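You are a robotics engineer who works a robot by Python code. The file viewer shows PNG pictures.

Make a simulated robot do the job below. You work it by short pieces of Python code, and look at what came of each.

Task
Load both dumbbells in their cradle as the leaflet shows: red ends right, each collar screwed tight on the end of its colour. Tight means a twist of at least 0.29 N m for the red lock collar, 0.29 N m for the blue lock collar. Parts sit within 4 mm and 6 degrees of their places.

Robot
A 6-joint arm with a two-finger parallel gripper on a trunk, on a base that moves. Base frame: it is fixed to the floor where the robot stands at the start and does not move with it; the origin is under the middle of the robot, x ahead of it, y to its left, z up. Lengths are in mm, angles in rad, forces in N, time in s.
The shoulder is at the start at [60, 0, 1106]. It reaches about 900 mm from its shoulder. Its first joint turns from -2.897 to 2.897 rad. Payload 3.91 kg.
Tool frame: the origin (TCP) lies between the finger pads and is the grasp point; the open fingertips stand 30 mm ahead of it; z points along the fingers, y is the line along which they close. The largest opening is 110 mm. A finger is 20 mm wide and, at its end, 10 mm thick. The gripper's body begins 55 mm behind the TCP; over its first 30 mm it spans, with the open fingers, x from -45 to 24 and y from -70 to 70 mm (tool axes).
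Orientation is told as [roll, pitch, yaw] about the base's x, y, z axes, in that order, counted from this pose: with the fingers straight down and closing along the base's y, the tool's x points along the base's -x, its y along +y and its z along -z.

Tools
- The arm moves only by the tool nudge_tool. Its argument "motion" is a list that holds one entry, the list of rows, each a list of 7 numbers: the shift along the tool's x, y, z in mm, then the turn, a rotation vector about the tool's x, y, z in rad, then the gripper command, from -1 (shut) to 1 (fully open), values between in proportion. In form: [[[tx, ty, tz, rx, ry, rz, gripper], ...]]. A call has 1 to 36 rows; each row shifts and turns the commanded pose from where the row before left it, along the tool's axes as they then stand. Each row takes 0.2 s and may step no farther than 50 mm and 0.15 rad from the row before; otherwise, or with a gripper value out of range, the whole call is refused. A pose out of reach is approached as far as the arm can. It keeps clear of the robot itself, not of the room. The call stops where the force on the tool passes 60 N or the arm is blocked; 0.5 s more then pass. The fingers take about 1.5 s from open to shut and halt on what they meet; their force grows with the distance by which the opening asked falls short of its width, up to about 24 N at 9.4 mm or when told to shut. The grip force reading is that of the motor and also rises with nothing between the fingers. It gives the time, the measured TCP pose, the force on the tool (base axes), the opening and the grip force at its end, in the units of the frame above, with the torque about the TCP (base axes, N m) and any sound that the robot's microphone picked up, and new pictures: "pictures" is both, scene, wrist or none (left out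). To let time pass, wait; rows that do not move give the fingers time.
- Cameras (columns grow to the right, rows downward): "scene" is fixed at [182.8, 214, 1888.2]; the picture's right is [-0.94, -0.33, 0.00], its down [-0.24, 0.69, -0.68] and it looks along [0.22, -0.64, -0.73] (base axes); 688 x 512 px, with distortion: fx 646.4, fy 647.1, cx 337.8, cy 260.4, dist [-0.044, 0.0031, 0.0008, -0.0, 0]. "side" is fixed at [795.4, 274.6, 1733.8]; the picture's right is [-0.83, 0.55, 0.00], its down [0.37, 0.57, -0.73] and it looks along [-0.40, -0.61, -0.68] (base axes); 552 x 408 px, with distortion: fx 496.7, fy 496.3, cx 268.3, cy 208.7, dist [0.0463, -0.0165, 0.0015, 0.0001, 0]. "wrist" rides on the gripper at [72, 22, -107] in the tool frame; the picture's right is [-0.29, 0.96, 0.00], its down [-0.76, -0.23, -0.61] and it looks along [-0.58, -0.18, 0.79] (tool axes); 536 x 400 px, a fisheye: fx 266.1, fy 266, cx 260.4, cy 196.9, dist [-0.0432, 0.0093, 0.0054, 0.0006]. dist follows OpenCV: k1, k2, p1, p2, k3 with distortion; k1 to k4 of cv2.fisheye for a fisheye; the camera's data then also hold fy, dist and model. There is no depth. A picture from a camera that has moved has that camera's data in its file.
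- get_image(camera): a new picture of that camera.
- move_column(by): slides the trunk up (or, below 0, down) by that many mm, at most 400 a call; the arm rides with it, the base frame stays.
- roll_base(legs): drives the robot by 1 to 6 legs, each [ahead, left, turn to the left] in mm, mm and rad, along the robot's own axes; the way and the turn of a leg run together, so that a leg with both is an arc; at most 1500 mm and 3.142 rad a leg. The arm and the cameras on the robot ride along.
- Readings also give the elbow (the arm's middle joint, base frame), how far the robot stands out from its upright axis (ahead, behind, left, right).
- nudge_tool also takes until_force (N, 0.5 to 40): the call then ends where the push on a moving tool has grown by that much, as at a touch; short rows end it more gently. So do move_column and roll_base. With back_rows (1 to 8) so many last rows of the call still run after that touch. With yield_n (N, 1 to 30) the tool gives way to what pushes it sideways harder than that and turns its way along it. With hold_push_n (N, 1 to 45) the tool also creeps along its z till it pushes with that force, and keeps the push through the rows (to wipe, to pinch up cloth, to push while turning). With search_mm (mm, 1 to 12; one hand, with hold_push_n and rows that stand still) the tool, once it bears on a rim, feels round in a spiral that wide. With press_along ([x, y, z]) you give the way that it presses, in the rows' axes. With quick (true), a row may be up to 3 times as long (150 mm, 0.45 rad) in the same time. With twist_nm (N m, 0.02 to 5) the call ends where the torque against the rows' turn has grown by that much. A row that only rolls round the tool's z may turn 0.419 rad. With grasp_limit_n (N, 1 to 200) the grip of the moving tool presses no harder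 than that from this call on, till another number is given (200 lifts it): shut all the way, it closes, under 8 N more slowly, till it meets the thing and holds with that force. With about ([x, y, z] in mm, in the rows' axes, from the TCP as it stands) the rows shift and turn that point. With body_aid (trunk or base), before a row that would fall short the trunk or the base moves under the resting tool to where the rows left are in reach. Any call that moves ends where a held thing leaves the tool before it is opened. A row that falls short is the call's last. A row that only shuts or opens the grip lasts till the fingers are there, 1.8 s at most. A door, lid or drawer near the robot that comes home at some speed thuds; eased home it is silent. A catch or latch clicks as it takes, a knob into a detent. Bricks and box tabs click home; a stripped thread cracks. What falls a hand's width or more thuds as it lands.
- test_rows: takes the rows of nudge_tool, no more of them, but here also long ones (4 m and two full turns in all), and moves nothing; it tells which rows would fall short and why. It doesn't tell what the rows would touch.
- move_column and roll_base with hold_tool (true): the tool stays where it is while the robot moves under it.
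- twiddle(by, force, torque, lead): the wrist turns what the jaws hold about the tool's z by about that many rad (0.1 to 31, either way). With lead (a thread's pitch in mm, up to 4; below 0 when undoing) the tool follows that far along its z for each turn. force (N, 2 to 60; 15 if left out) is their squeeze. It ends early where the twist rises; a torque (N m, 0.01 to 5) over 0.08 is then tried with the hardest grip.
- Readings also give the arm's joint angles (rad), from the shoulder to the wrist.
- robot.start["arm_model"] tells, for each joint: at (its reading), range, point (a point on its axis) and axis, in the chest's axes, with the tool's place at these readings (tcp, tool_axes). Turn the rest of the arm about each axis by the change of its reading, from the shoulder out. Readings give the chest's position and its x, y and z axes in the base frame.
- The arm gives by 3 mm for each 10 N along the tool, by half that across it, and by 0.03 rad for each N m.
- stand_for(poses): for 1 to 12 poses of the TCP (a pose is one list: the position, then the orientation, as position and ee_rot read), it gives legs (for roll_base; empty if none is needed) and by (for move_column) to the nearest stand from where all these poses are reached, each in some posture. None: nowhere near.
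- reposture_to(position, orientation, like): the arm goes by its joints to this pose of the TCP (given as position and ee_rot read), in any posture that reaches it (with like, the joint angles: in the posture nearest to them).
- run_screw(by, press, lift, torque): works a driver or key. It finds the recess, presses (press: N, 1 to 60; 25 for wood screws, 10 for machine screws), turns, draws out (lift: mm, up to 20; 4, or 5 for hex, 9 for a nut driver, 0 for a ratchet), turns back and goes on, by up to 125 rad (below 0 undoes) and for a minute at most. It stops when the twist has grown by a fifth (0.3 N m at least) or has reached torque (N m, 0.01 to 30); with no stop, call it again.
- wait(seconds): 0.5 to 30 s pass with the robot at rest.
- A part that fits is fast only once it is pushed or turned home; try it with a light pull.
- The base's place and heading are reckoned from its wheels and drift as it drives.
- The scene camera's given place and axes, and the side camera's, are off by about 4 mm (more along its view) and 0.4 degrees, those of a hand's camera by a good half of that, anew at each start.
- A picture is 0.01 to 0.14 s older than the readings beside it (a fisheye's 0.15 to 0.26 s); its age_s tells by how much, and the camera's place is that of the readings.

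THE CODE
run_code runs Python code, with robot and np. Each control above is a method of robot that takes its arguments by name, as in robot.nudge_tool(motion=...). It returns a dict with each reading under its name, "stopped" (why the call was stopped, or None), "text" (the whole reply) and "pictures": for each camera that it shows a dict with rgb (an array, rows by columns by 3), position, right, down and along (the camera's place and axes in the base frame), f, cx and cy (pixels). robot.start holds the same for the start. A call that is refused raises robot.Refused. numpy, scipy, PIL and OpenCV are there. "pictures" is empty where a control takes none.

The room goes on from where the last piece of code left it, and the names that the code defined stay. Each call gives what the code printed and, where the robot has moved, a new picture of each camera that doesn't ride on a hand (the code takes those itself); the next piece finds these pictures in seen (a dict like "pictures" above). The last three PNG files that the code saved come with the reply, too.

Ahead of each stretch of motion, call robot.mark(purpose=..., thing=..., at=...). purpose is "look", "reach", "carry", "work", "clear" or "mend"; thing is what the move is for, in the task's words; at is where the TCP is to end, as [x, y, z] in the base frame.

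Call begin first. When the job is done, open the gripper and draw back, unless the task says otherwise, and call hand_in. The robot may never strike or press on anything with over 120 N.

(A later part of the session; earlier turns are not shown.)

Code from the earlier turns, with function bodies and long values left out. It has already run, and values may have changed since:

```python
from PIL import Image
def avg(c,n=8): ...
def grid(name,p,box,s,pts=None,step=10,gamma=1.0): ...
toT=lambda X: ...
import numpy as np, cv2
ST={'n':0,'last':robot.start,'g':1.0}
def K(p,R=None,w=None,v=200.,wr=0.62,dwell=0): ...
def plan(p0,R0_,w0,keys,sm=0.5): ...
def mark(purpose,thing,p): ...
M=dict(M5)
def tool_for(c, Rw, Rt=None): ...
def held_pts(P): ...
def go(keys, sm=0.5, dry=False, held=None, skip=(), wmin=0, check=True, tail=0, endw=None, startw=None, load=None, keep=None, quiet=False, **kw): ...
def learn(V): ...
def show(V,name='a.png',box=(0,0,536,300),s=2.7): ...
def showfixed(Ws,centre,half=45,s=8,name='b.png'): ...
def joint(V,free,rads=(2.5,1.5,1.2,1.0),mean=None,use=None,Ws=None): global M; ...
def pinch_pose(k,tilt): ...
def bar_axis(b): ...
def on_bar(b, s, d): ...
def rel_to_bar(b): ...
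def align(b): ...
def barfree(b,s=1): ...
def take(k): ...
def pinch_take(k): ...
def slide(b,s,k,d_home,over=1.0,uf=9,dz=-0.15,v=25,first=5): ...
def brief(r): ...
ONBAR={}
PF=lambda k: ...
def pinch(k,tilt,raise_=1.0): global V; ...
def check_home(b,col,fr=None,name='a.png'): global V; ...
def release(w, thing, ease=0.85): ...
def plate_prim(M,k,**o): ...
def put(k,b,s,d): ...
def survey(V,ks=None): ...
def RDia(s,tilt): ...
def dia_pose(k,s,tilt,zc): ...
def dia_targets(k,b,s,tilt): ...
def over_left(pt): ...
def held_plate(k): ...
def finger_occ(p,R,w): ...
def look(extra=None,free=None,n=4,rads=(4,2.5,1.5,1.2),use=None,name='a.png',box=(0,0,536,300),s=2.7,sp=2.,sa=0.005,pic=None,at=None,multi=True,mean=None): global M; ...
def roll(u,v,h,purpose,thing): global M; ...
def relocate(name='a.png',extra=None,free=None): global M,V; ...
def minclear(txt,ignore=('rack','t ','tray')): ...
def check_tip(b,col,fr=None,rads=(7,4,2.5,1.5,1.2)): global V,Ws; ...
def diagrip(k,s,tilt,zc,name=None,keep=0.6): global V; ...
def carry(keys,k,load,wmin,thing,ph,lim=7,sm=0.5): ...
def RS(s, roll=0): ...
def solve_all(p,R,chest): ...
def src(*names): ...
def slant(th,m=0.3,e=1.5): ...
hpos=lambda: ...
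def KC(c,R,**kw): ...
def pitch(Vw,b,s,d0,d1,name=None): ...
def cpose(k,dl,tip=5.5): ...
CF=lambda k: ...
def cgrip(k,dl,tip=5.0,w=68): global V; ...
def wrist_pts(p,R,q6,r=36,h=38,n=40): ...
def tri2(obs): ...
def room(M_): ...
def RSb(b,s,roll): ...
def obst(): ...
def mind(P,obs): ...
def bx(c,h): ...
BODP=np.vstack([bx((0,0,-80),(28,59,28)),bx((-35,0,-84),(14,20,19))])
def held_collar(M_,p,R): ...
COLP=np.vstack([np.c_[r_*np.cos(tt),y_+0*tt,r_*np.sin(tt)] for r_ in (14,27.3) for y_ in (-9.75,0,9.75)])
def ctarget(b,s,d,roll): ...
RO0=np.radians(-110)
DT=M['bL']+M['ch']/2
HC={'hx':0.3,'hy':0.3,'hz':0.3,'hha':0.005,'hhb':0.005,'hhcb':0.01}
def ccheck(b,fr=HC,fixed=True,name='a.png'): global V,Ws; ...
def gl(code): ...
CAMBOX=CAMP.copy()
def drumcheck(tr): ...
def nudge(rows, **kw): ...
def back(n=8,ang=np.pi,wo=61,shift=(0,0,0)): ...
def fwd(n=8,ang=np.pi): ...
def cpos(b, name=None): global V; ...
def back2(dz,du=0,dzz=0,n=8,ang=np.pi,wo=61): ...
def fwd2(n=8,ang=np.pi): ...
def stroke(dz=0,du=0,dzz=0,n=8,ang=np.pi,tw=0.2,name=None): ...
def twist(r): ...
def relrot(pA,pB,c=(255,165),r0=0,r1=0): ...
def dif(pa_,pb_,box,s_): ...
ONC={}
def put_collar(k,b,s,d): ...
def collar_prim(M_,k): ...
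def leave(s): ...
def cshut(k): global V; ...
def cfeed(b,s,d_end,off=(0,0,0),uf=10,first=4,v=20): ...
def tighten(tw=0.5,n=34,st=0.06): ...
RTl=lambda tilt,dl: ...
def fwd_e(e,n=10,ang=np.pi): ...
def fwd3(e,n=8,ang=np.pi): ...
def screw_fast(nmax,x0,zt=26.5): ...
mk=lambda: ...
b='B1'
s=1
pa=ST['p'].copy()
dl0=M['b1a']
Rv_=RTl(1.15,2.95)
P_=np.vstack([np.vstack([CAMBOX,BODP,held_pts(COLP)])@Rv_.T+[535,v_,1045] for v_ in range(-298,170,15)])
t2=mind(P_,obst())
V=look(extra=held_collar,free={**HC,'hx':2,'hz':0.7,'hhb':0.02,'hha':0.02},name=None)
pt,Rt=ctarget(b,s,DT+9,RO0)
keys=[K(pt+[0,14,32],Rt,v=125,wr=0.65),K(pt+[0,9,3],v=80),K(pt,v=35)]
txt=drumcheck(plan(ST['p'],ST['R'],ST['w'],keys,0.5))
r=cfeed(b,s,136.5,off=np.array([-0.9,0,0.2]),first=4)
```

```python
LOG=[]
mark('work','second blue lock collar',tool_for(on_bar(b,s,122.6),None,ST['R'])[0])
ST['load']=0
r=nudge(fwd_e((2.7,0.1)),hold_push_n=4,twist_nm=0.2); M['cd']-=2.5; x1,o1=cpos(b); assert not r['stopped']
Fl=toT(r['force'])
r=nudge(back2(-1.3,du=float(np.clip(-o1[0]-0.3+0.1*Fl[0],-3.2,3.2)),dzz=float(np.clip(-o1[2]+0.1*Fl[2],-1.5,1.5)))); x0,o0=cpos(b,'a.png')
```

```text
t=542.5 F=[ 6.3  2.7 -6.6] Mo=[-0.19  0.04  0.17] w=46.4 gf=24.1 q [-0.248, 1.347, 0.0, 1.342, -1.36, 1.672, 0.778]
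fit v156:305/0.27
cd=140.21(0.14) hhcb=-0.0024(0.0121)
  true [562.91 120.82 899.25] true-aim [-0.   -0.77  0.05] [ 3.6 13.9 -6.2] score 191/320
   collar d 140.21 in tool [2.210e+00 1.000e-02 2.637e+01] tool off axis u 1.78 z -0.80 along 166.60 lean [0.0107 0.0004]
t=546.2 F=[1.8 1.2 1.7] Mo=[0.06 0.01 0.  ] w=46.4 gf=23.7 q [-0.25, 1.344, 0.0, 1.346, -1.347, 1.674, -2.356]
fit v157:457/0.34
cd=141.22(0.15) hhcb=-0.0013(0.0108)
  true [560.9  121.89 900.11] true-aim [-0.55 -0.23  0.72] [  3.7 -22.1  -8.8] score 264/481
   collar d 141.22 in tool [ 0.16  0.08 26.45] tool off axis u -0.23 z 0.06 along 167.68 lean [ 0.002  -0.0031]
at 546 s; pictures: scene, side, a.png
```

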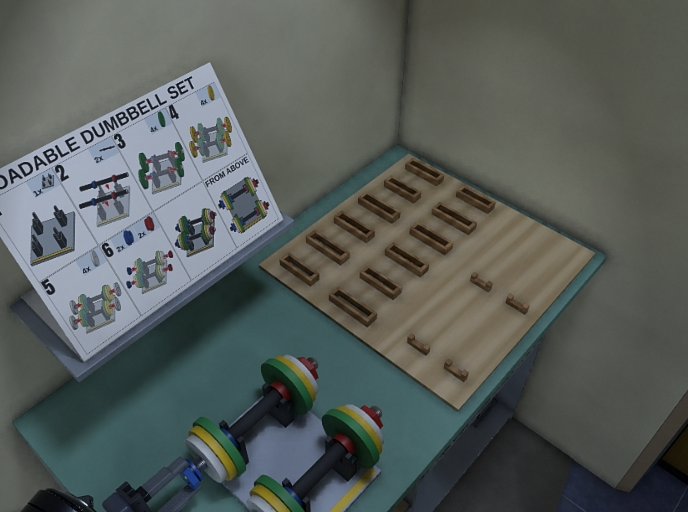

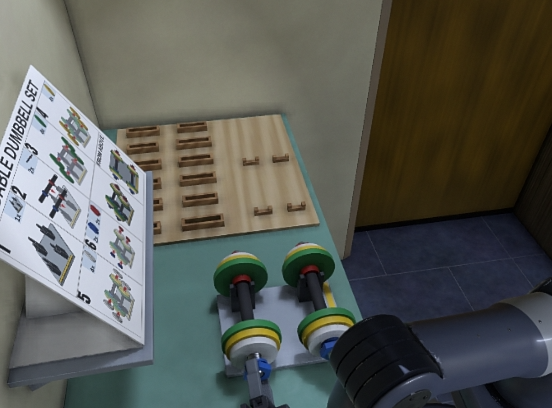

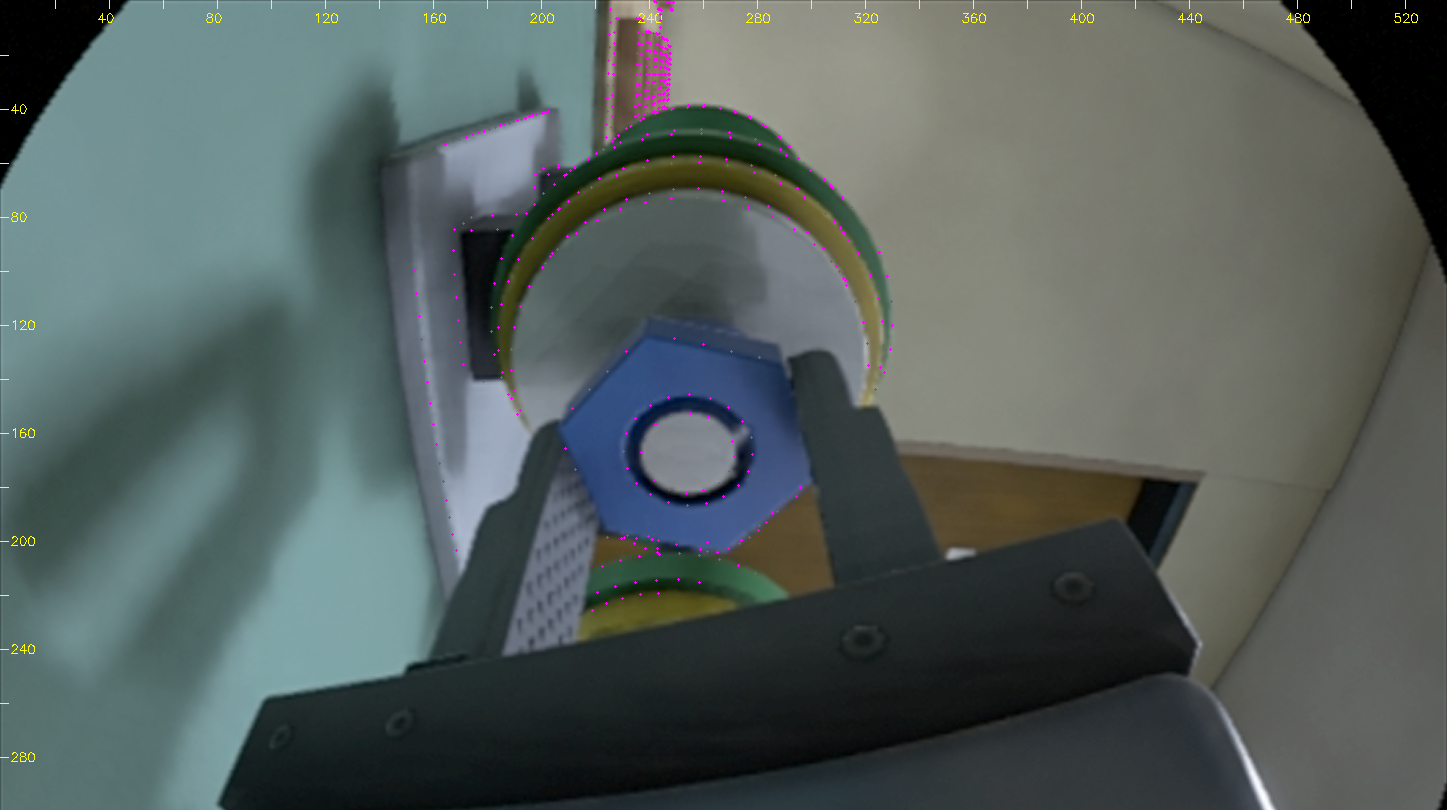

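```python
r=screw_fast(7,x0); print(np.round(LOG,2)); show(V)
```

```text
t=548.3 F=[ 3.8 -0.3 -0.2] Mo=[-0.08  0.06  0.26] w=46.3 gf=23.6 q [-0.246, 1.346, 0.0, 1.344, -1.356, 1.674, 0.787]
fit v158:315/0.27
cd=137.96(0.15) hhcb=-0.0149(0.0131)
  true [561.06 119.22 899.99] true-aim [ 0.15 -0.17 -0.11] [-4.4 25.5  1.7] score 195/326
   collar d 137.96 in tool [ 3.000e-02 -1.000e-02  2.705e+01] tool off axis u -0.07 z -0.06 along 165.01 lean [0.0036 0.0012]
t=552.1 F=[-0.3  0.4  2. ] Mo=[0.01 0.03 0.02] w=46.4 gf=23.5 q [-0.244, 1.344, 0.0, 1.346, -1.351, 1.672, -2.36]
fit v159:465/0.32
cd=138.80(0.14) hhcb=-0.0039(0.0107)
  true [560.77 119.42 900.22] true-aim [-0.3   0.42  0.23] [  4.7 -22.3  -4.6] score 273/490
   collar d 138.80 in tool [ 0.39  0.06 26.41] tool off axis u -0.37 z 0.17 along 165.21 lean [-0.0008 -0.0035]
t=554.2 F=[ 4.3 -1.2  0.9] Mo=[-0.22  0.07  0.21] w=46.4 gf=24.1 q [-0.241, 1.344, 0.0, 1.347, -1.361, 1.669, 0.791]
fit v160:306/0.30
cd=135.46(0.16) hhcb=-0.0145(0.0146)
  true [561.13 117.03 900.  ] true-aim [ 0.37  0.11 -0.2 ] [-3.3 30.1  7.1] score 184/318
   collar d 135.46 in tool [1.700e-01 2.000e-02 2.735e+01] tool off axis u -0.00 z -0.04 along 162.81 lean [ 0.0061 -0.0003]
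t=558.0 F=[1.1 0.5 1.7] Mo=[-0.01 -0.01 -0.01] w=46.4 gf=23.8 q [-0.241, 1.342, 0.0, 1.346, -1.353, 1.667, -2.361]
fit v161:466/0.30
cd=136.22(0.13) hhcb=-0.0091(0.0111)
  true [561.44 117.28 900.01] true-aim [0.31 0.6  0.01] [  6.  -30.4  -7. ] score 270/484
   collar d 136.22 in tool [-0.34  0.08 26.85] tool off axis u 0.31 z -0.03 along 163.07 lean [-0.0007 -0.0062]
t=560.2 F=[5.1 0.7 1.3] Mo=[-0.16  0.04  0.25] w=46.4 gf=23.9 q [-0.236, 1.346, 0.0, 1.351, -1.367, 1.67, 0.796]
fit v162:310/0.29
cd=132.84(0.17) hhcb=-0.0069(0.0134)
  true [560.59 114.65 900.23] true-aim [-0.85 -0.14  0.25] [-8.6  4.8  5.1] score 187/324
   collar d 132.84 in tool [-0.49  0.11 27.6 ] tool off axis u -0.55 z 0.21 along 160.43 lean [0.0044 0.0023]
t=564.6 F=[-0.8  0.3  2.3] Mo=[-0.   -0.02 -0.03] w=46.4 gf=24.5 q [-0.234, 1.342, 0.0, 1.349, -1.36, 1.665, -2.358]
fit v163:465/0.31
cd=133.59(0.15) hhcb=-0.0039(0.0119)
  true [561.   114.12 900.17] true-aim [ 0.41 -0.13 -0.06] [ 7.5 -5.5 -5.1] score 268/485
   collar d 133.59 in tool [ 0.15  0.04 26.32] tool off axis u -0.14 z 0.14 along 159.90 lean [-0.0006 -0.0051]
t=566.6 F=[ 4.5  0.4 -0.1] Mo=[-0.    0.05  0.22] w=46.4 gf=23.4 q [-0.23, 1.342, 0.0, 1.358, -1.374, 1.662, 0.792]
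fit v164:322/0.36
cd=130.15(0.16) hhcb=-0.0018(0.0128)
  true [560.63 111.6  900.23] true-aim [-0.36 -0.01  0.09] [-3.1 69.1 11.3] score 183/332
   collar d 130.15 in tool [-0.27  0.05 27.24] tool off axis u -0.50 z 0.22 along 157.39 lean [ 0.0102 -0.0024]
t=570.7 F=[ 0.1 -0.6  0.3] Mo=[-0.11 -0.04 -0.01] w=46.4 gf=23.8 q [-0.229, 1.342, 0.0, 1.353, -1.365, 1.665, -2.353]
fit v165:460/0.33
cd=131.03(0.16) hhcb=-0.0016(0.0118)
  true [560.85 111.38 900.15] true-aim [ 0.22  0.08 -0.08] [ -0.7 -74.3 -10.9] score 254/479
   collar d 131.03 in tool [ 3.100e-01 -1.000e-02  2.614e+01] tool off axis u -0.28 z 0.14 along 157.17 lean [-0.0003 -0.0013]
t=572.7 F=[ 3.8 -0.2  0.3] Mo=[-0.12  0.06  0.23] w=46.4 gf=23.3 q [-0.223, 1.342, 0.0, 1.356, -1.377, 1.66, 0.792]
fit v166:313/0.31
cd=128.00(0.17) hhcb=0.0147(0.0143)
  true [561.09 108.79 900.  ] true-aim [ 0.23 -0.09 -0.14] [-0.7 51.   6.4] score 180/326
   collar d 128.00 in tool [ 0.1   0.03 26.58] tool off axis u -0.05 z 0.00 along 154.58 lean [ 0.0058 -0.0007]
t=576.4 F=[ 0.8 -0.5  0.6] Mo=[-0.09 -0.    0.04] w=46.4 gf=23.6 q [-0.223, 1.34, 0.0, 1.356, -1.368, 1.662, -2.353]
fit v167:449/0.31
cd=129.42(0.16) hhcb=0.0728(0.0110)
  true [560.59 109.19 900.29] true-aim [-0.5   0.43  0.29] [  3.1 -48.2  -6.7] score 256/477
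   collar d 129.42 in tool [6.000e-01 1.000e-02 2.556e+01] tool off axis u -0.55 z 0.29 along 154.98 lean [-0.0006 -0.0037]
t=578.4 F=[5.4 0.8 0.2] Mo=[-0.03  0.03  0.2 ] w=46.4 gf=23.1 q [-0.218, 1.34, 0.0, 1.361, -1.382, 1.655, 0.796]
fit v168:310/0.32
cd=125.36(0.18) hhcb=0.0509(0.0153)
  true [561.19 106.68 900.07] true-aim [ 0.6  -0.01 -0.2 ] [ 0.1 24.7 10.7] score 180/323
   collar d 125.36 in tool [ 0.3   0.09 27.1 ] tool off axis u 0.05 z 0.08 along 152.47 lean [ 0.0099 -0.0039]
t=582.2 F=[0.9 0.8 1.4] Mo=[-0.    0.01  0.  ] w=46.4 gf=23.9 q [-0.216, 1.339, 0.0, 1.356, -1.374, 1.656, -2.354]
fit v169:461/0.34
cd=129.10(0.18) hhcb=0.0360(0.0124)
  true [561.12 105.98 900.17] true-aim [-0.07 -0.45  0.1 ] [  2.2 -23.5 -12.4] score 260/474
   collar d 129.10 in tool [ 8.000e-02 -2.000e-02  2.268e+01] tool off axis u -0.01 z 0.18 along 151.77 lean [-0.0023 -0.006 ]
t=584.4 F=[ 6.5 -2.  -0.4] Mo=[-0.06  0.07  0.19] w=46.4 gf=24.5 q [-0.213, 1.34, 0.0, 1.365, -1.389, 1.655, 0.801]
fit v170:306/0.32
cd=123.32(0.21) hhcb=0.0014(0.0143)
  true [560.76 103.34 900.13] true-aim [-0.35 -0.15 -0.01] [-5.5  3.7 11.3] score 176/316
   collar d 123.32 in tool [-0.18  0.09 25.81] tool off axis u -0.37 z 0.16 along 149.13 lean [ 0.009  -0.0004]
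[[141.22 137.96  27.05 165.01]
 [138.8  135.46  27.35 162.81]
 [136.22 132.84  27.6  160.43]
 [133.59 130.15  27.24 157.39]
 [131.03 128.    26.58 154.58]
 [129.42 125.36  27.1  152.47]
 [129.1  123.32  25.81 149.13]]
at 584 s; pictures: scene, side, a.png
```

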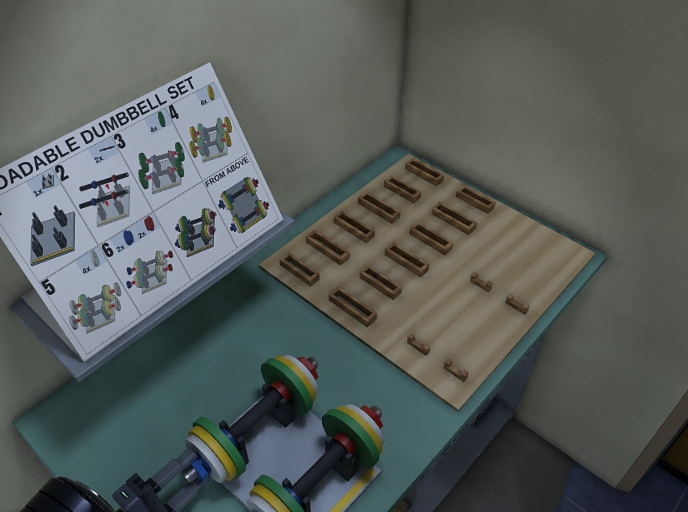

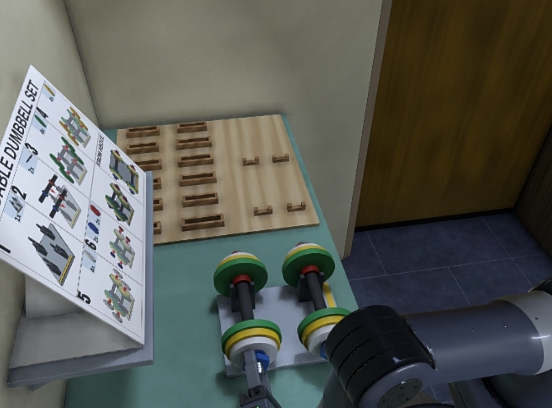

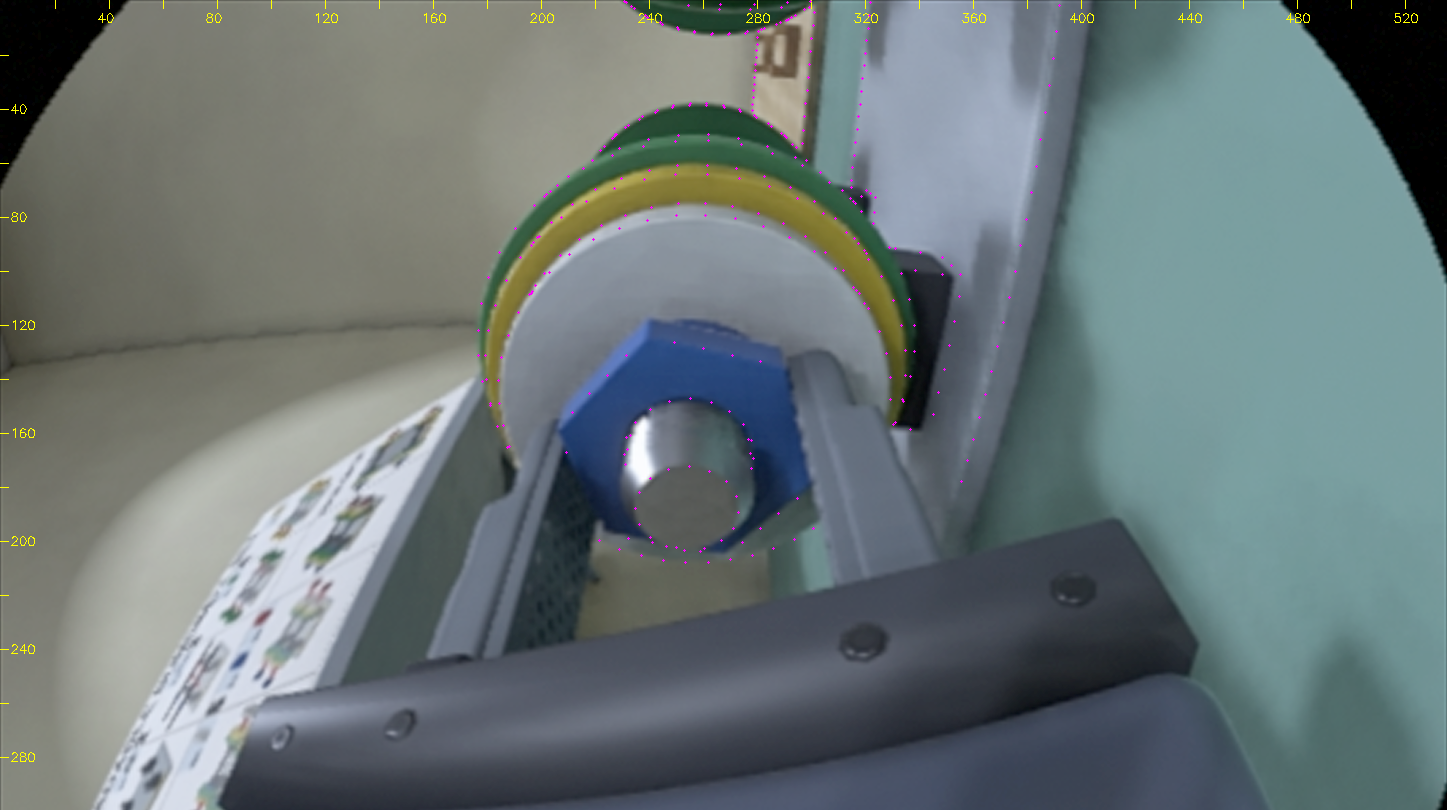

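```python
r=tighten(0.52,n=16,st=0.028)
if r['stopped']: r=tighten(0.40,n=6,st=0.02)
x,o=cpos(b,'a.png')
```

```text
t=586.4 F=[ 0.5 -0.2  1. ] Mo=[0.05 0.17 0.02] w=46.4 gf=23.4 q [-0.211, 1.34, 0.0, 1.36, -1.388, 1.653, 0.949]
  >> stopped in row 7: the torque grew by the amount asked; the commanded pose is now the measured one
turned 0.148 twist before 0.07 now 0.17
t=587.3 F=[ 0.6 -0.1  0.6] Mo=[-0.35  0.19  0.01] w=46.4 gf=23.6 q [-0.211, 1.34, 0.0, 1.36, -1.388, 1.653, 0.956]
  >> stopped in row 3: the torque grew by the amount asked; the commanded pose is now the measured one
turned 0.007 twist before 0.17 now 0.19
fit v171:323/0.35
cd=123.07(0.17) hhcb=-0.0055(0.0141)
  true [560.45 103.46 900.15] true-aim [0.1  0.59 0.13] [ 5.1 -1.8 -5.4] score 181/339
   collar d 123.07 in tool [-4.800e-01  2.000e-02  2.618e+01] tool off axis u -0.69 z 0.17 along 149.25 lean [ 0.0082 -0.0022]
at 587 s; pictures: scene, side, a.png
```

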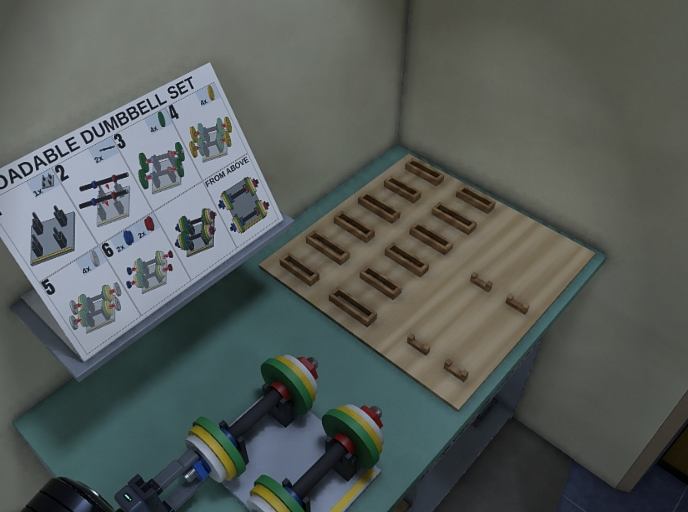

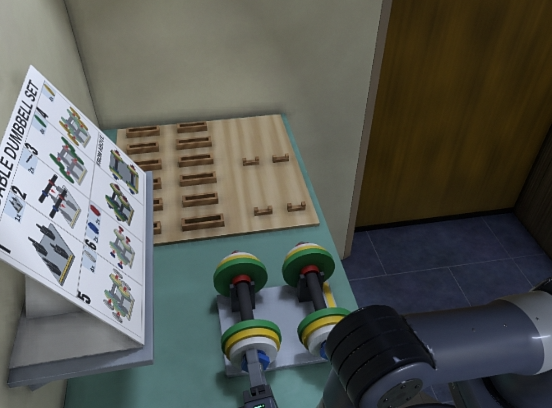

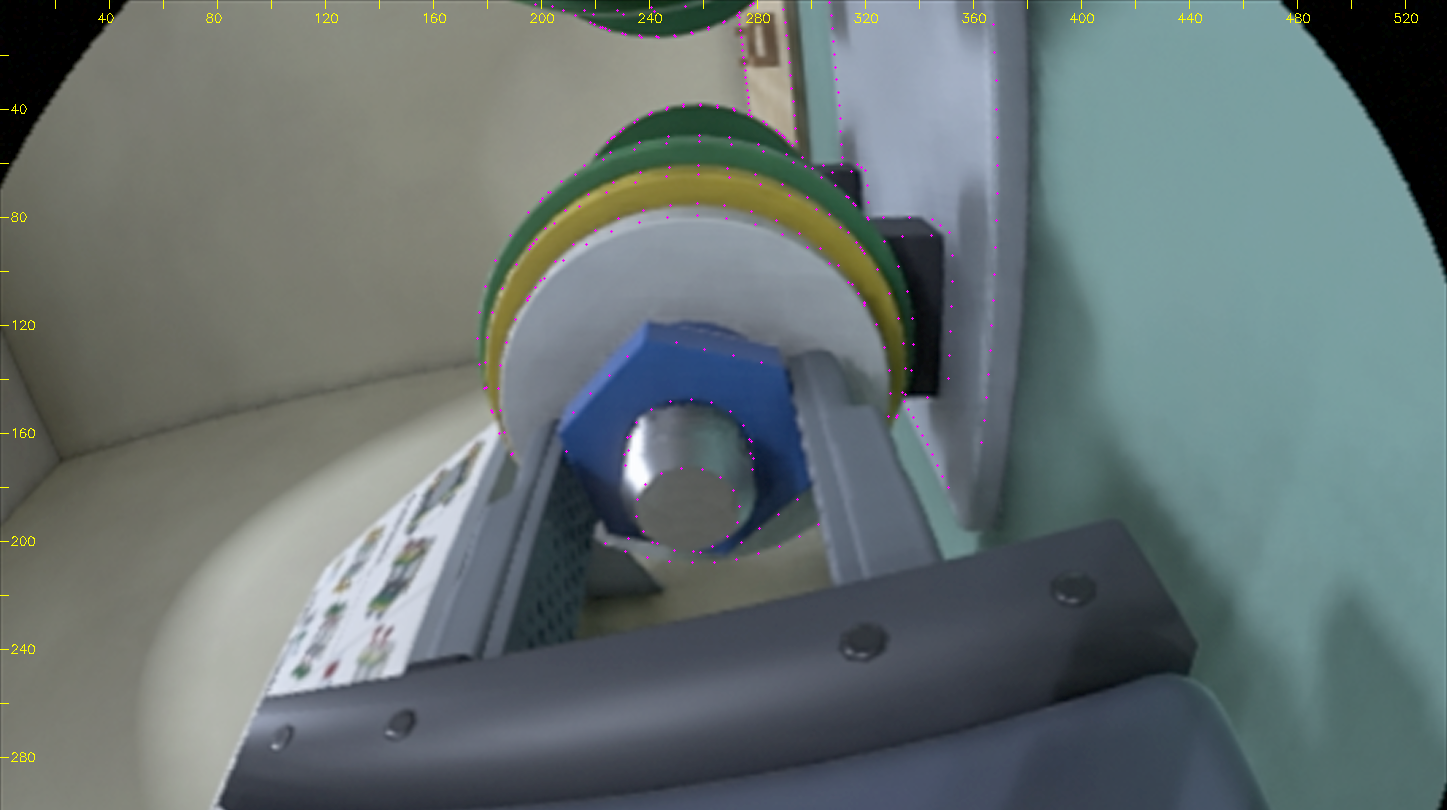

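```python
put_collar('b1','B1',1,122.8)
pa=ST['p'].copy()
mk=lambda: [K(pa+[0,16,0],w=70,v=70),K(pa+[0,42,6],v=110),K(pa+[-10,75,55],RTl(1.48,0.22),w=90,v=150),K((510,225,1030),RTl(1.15,0.35),w=100,v=150,wr=0.65)]
keys=mk(); ST['w']=70.
go(keys,dry=True); txt=drumcheck(plan(ST['p'],ST['R'],70,keys,0.5)); print(txt); ST['w']=0
assert float(txt.split('hand')[1].split()[1])>9
release(70,'second blue lock collar')
keys=mk(); mark('clear','second blue lock collar',(510,225,1030))
r=go(keys,check=False); assert not r['stopped']
FRall={**barfree('B1'),**barfree('B2')}
for kk in ONBAR: FRall[kk+'d']=1.0
for kk in ONC: FRall[kk+'d']=1.5; FRall[kk+'r']=0.2
V=look(free=FRall,sp=3,rads=(7,4,2.5,1.5,1.2),name=None)
Ws=joint(V,FRall); show(V,'a.png',(0,0,536,300),2.7)
print({kk:(ONBAR[kk],round(M[kk+'d'],1)) for kk in ONBAR}); print({kk:(ONC[kk][:2],round(M[kk+'d'],1)) for kk in ONC})
Image.fromarray(np.hstack([grid(None,Ws[0]['p'],(160,335,400,512),3.6,step=0,gamma=0.8)[:630],grid(None,Ws[1]['p'],(200,225,380,400),3.6,step=0,gamma=0.8)[:630]])).save('b.png')
```

```text
11 rows; fing/b1 7.2@1 fing/W3 8.9@0 fing/b1b 12.3@0 fing/B1e 16.8@3 fing/B1t 18.1@3 fing/Y1 21.6@0 body/table 24.6@0
   ikerr 0.0 qmin [-0.46  0.81  1.34 -1.37  1.56  0.56] qmax [-0.22  1.34  1.57 -0.95  1.69  0.95] maxstep 0.10 arm:{}
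   every row is in reach
drum table 64.4 B1t 170.2 B1e 174.2 | hand table 21.1 B1t 52.2 B1e 56.1
t=588.1 F=[ 0.1 -0.1  0.4] Mo=[-0.03  0.01 -0.03] w=70.4 gf=0.0 q [-0.211, 1.342, 0.0, 1.358, -1.388, 1.655, 0.956]
t=591.4 F=[-0.1  0.2  0.1] Mo=[ 0.01 -0.03  0.  ] w=99.4 gf=0.1 q [-0.459, 0.819, 0.0, 1.573, -0.958, 1.553, 0.574]
  aim [ 510.  225. 1030.] read-cmd [-1.6  1.3 -0.4] [-0.7 -7.4 -4.5]
fit v172:984/0.32
B1u=561.25(0.22) B1v=-46.45(0.34) B1z=899.41(0.21) B1a=0.0021(0.0010) B1b=0.0031(0.0007) B2u=411.27(0.22) B2v=-48.25(0.37) B2z=899.42(0.22) B2a=0.0008(0.0010) B2b=0.0013(0.0008) G1d=77.71(0.55) G2d=77.23(0.67) G3d=78.06(0.40) G4d=78.87(0.32) Y1d=92.89(0.30) Y2d=92.06(0.37) Y3d=92.90(1.00) Y4d=92.77(1.00) W4d=106.28(1.00) W2d=106.28(1.00) W3d=106.90(0.26) W1d=106.39(0.28) r1d=122.80(1.50) r1r=0.00(0.20) r2d=122.80(1.50) r2r=0.00(0.20) b2d=123.65(0.30) b2r=0.05(0.02) b1d=123.53(0.29) b1r=0.07(0.02)
  true [ 508.6   224.74 1030.91] true-aim [-1.4  -0.26  0.91] [-1.7 -1.6 -2.7] score 567/1013
fit v172:959/0.32 v172scene:1583/0.13 v172side:1471/0.15
B1u=561.84(0.05) B1v=-46.12(0.09) B1z=899.02(0.09) B1a=0.0008(0.0004) B1b=0.0019(0.0006) B2u=411.31(0.04) B2v=-46.76(0.10) B2z=899.40(0.10) B2a=-0.0014(0.0004) B2b=0.0025(0.0006) G1d=78.20(0.12) G2d=78.26(0.12) G3d=78.19(0.13) G4d=78.27(0.12) Y1d=92.89(0.12) Y2d=92.67(0.13) Y3d=92.03(0.16) Y4d=92.60(0.16) W4d=106.05(0.17) W2d=106.08(0.17) W3d=106.81(0.11) W1d=106.74(0.13) r1d=123.18(0.25) r1r=0.00(0.04) r2d=122.98(0.25) r2r=0.10(0.04) b2d=123.40(0.18) b2r=0.06(0.02) b1d=123.40(0.14) b1r=0.06(0.02)
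  true [ 509.16  225.63 1030.63] shift [ 0.56  0.9  -0.28]
{'G1': (('B1', -1), np.float64(78.2)), 'G2': (('B2', -1), np.float64(78.3)), 'G3': (('B2', 1), np.float64(78.2)), 'G4': (('B1', 1), np.float64(78.3)), 'Y1': (('B1', 1), np.float64(92.9)), 'Y2': (('B2', 1), np.float64(92.7)), 'Y3': (('B1', -1), np.float64(92.0)), 'Y4': (('B2', -1), np.float64(92.6)), 'W4': (('B1', -1), np.float64(106.0)), 'W2': (('B2', -1), np.float64(106.1)), 'W3': (('B1', 1), np.float64(106.8)), 'W1': (('B2', 1), np.float64(106.7))}
{'r1': (('B2', -1), np.float64(123.2)), 'r2': (('B1', -1), np.float64(123.0)), 'b2': (('B2', 1), np.float64(123.4)), 'b1': (('B1', 1), np.float64(123.4))}
at 591 s; pictures: scene, side, a.png, b.png
```

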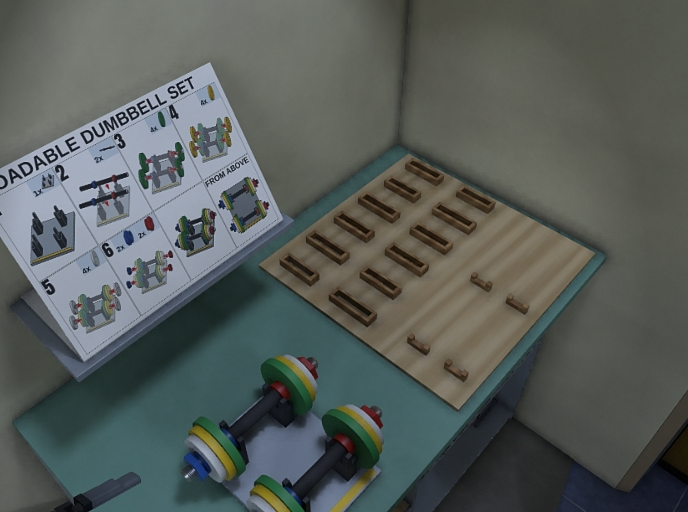

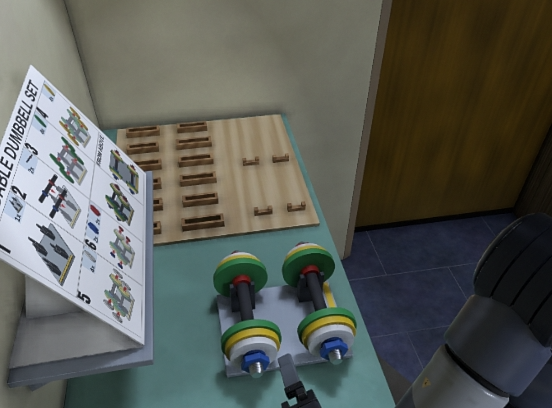

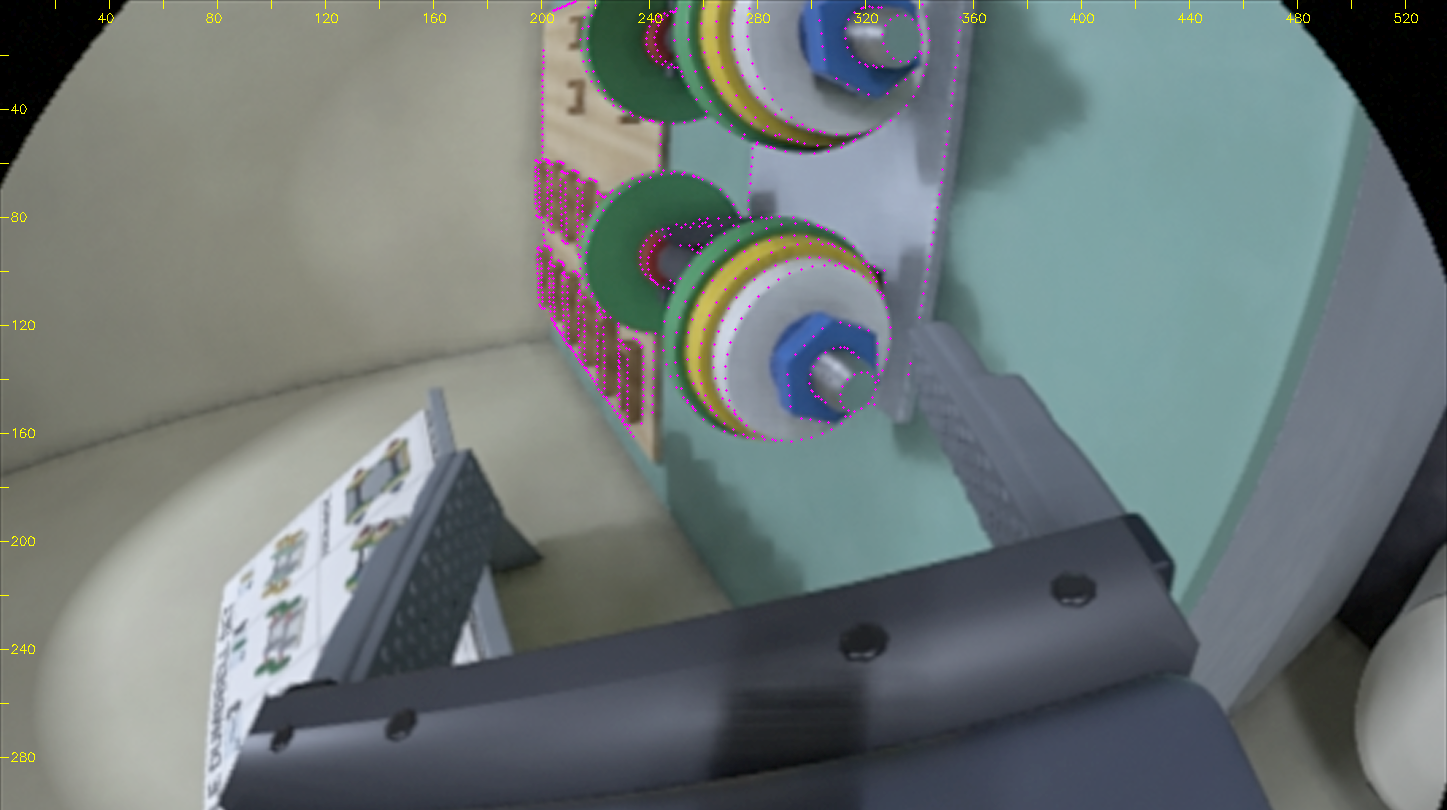

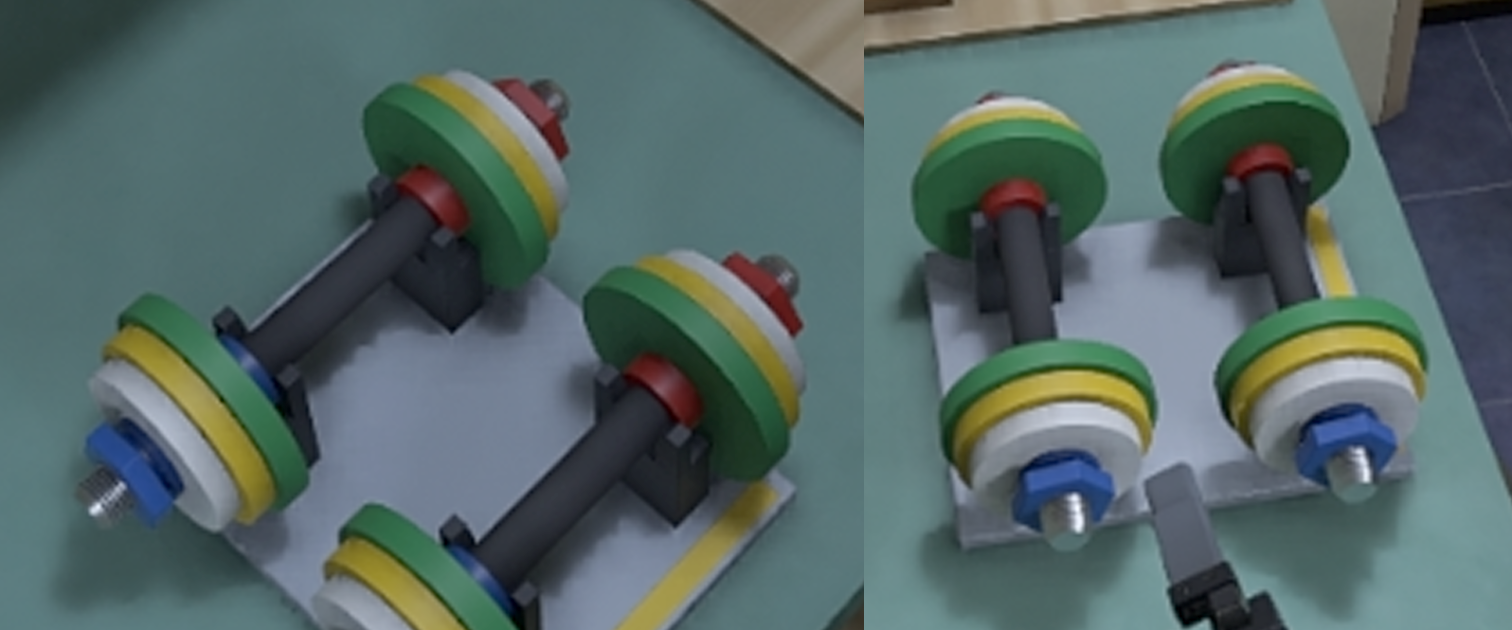

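```python
pS=avg('scene',8)
grid('a.png',pS,(0,60,300,370),4.4,step=0,gamma=0.85)
print(ST['last']['grip_width'],ST['last']['force'])
```

```text
99.4 [0.0, 0.2, 0.1]
at 591 s; pictures: a.png
```

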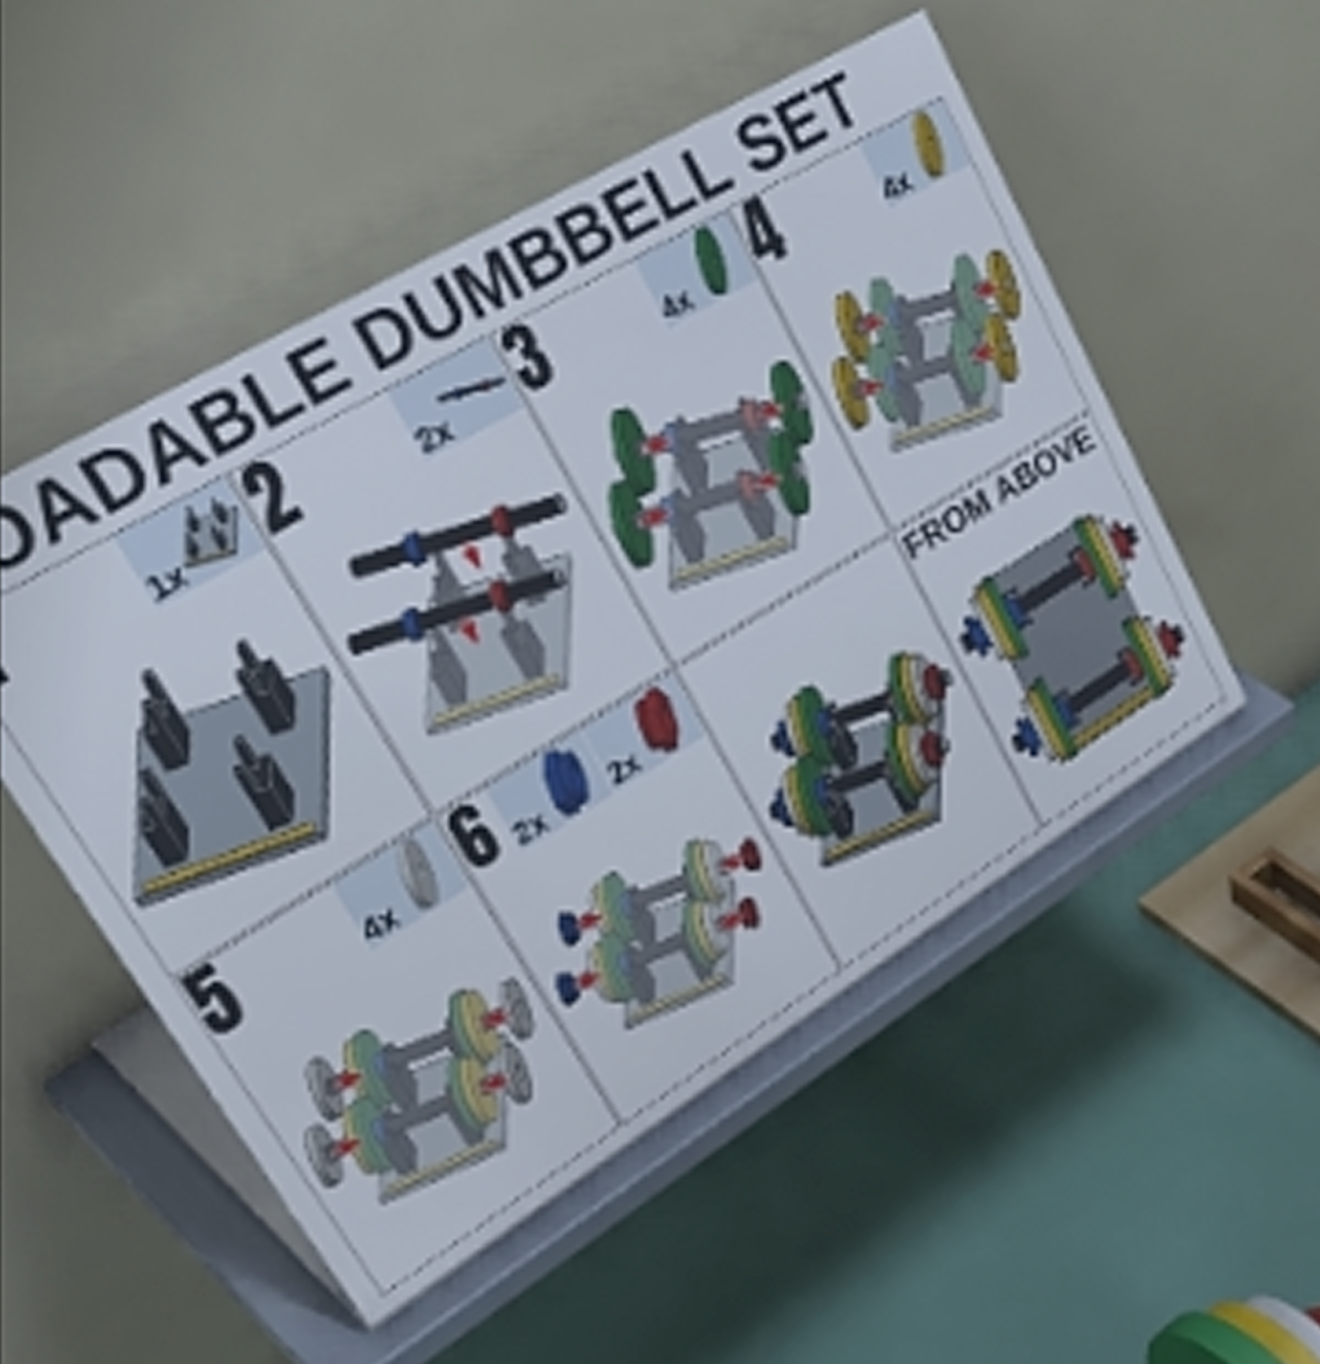

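Request:
hand_in()

```text
Handed in.
```

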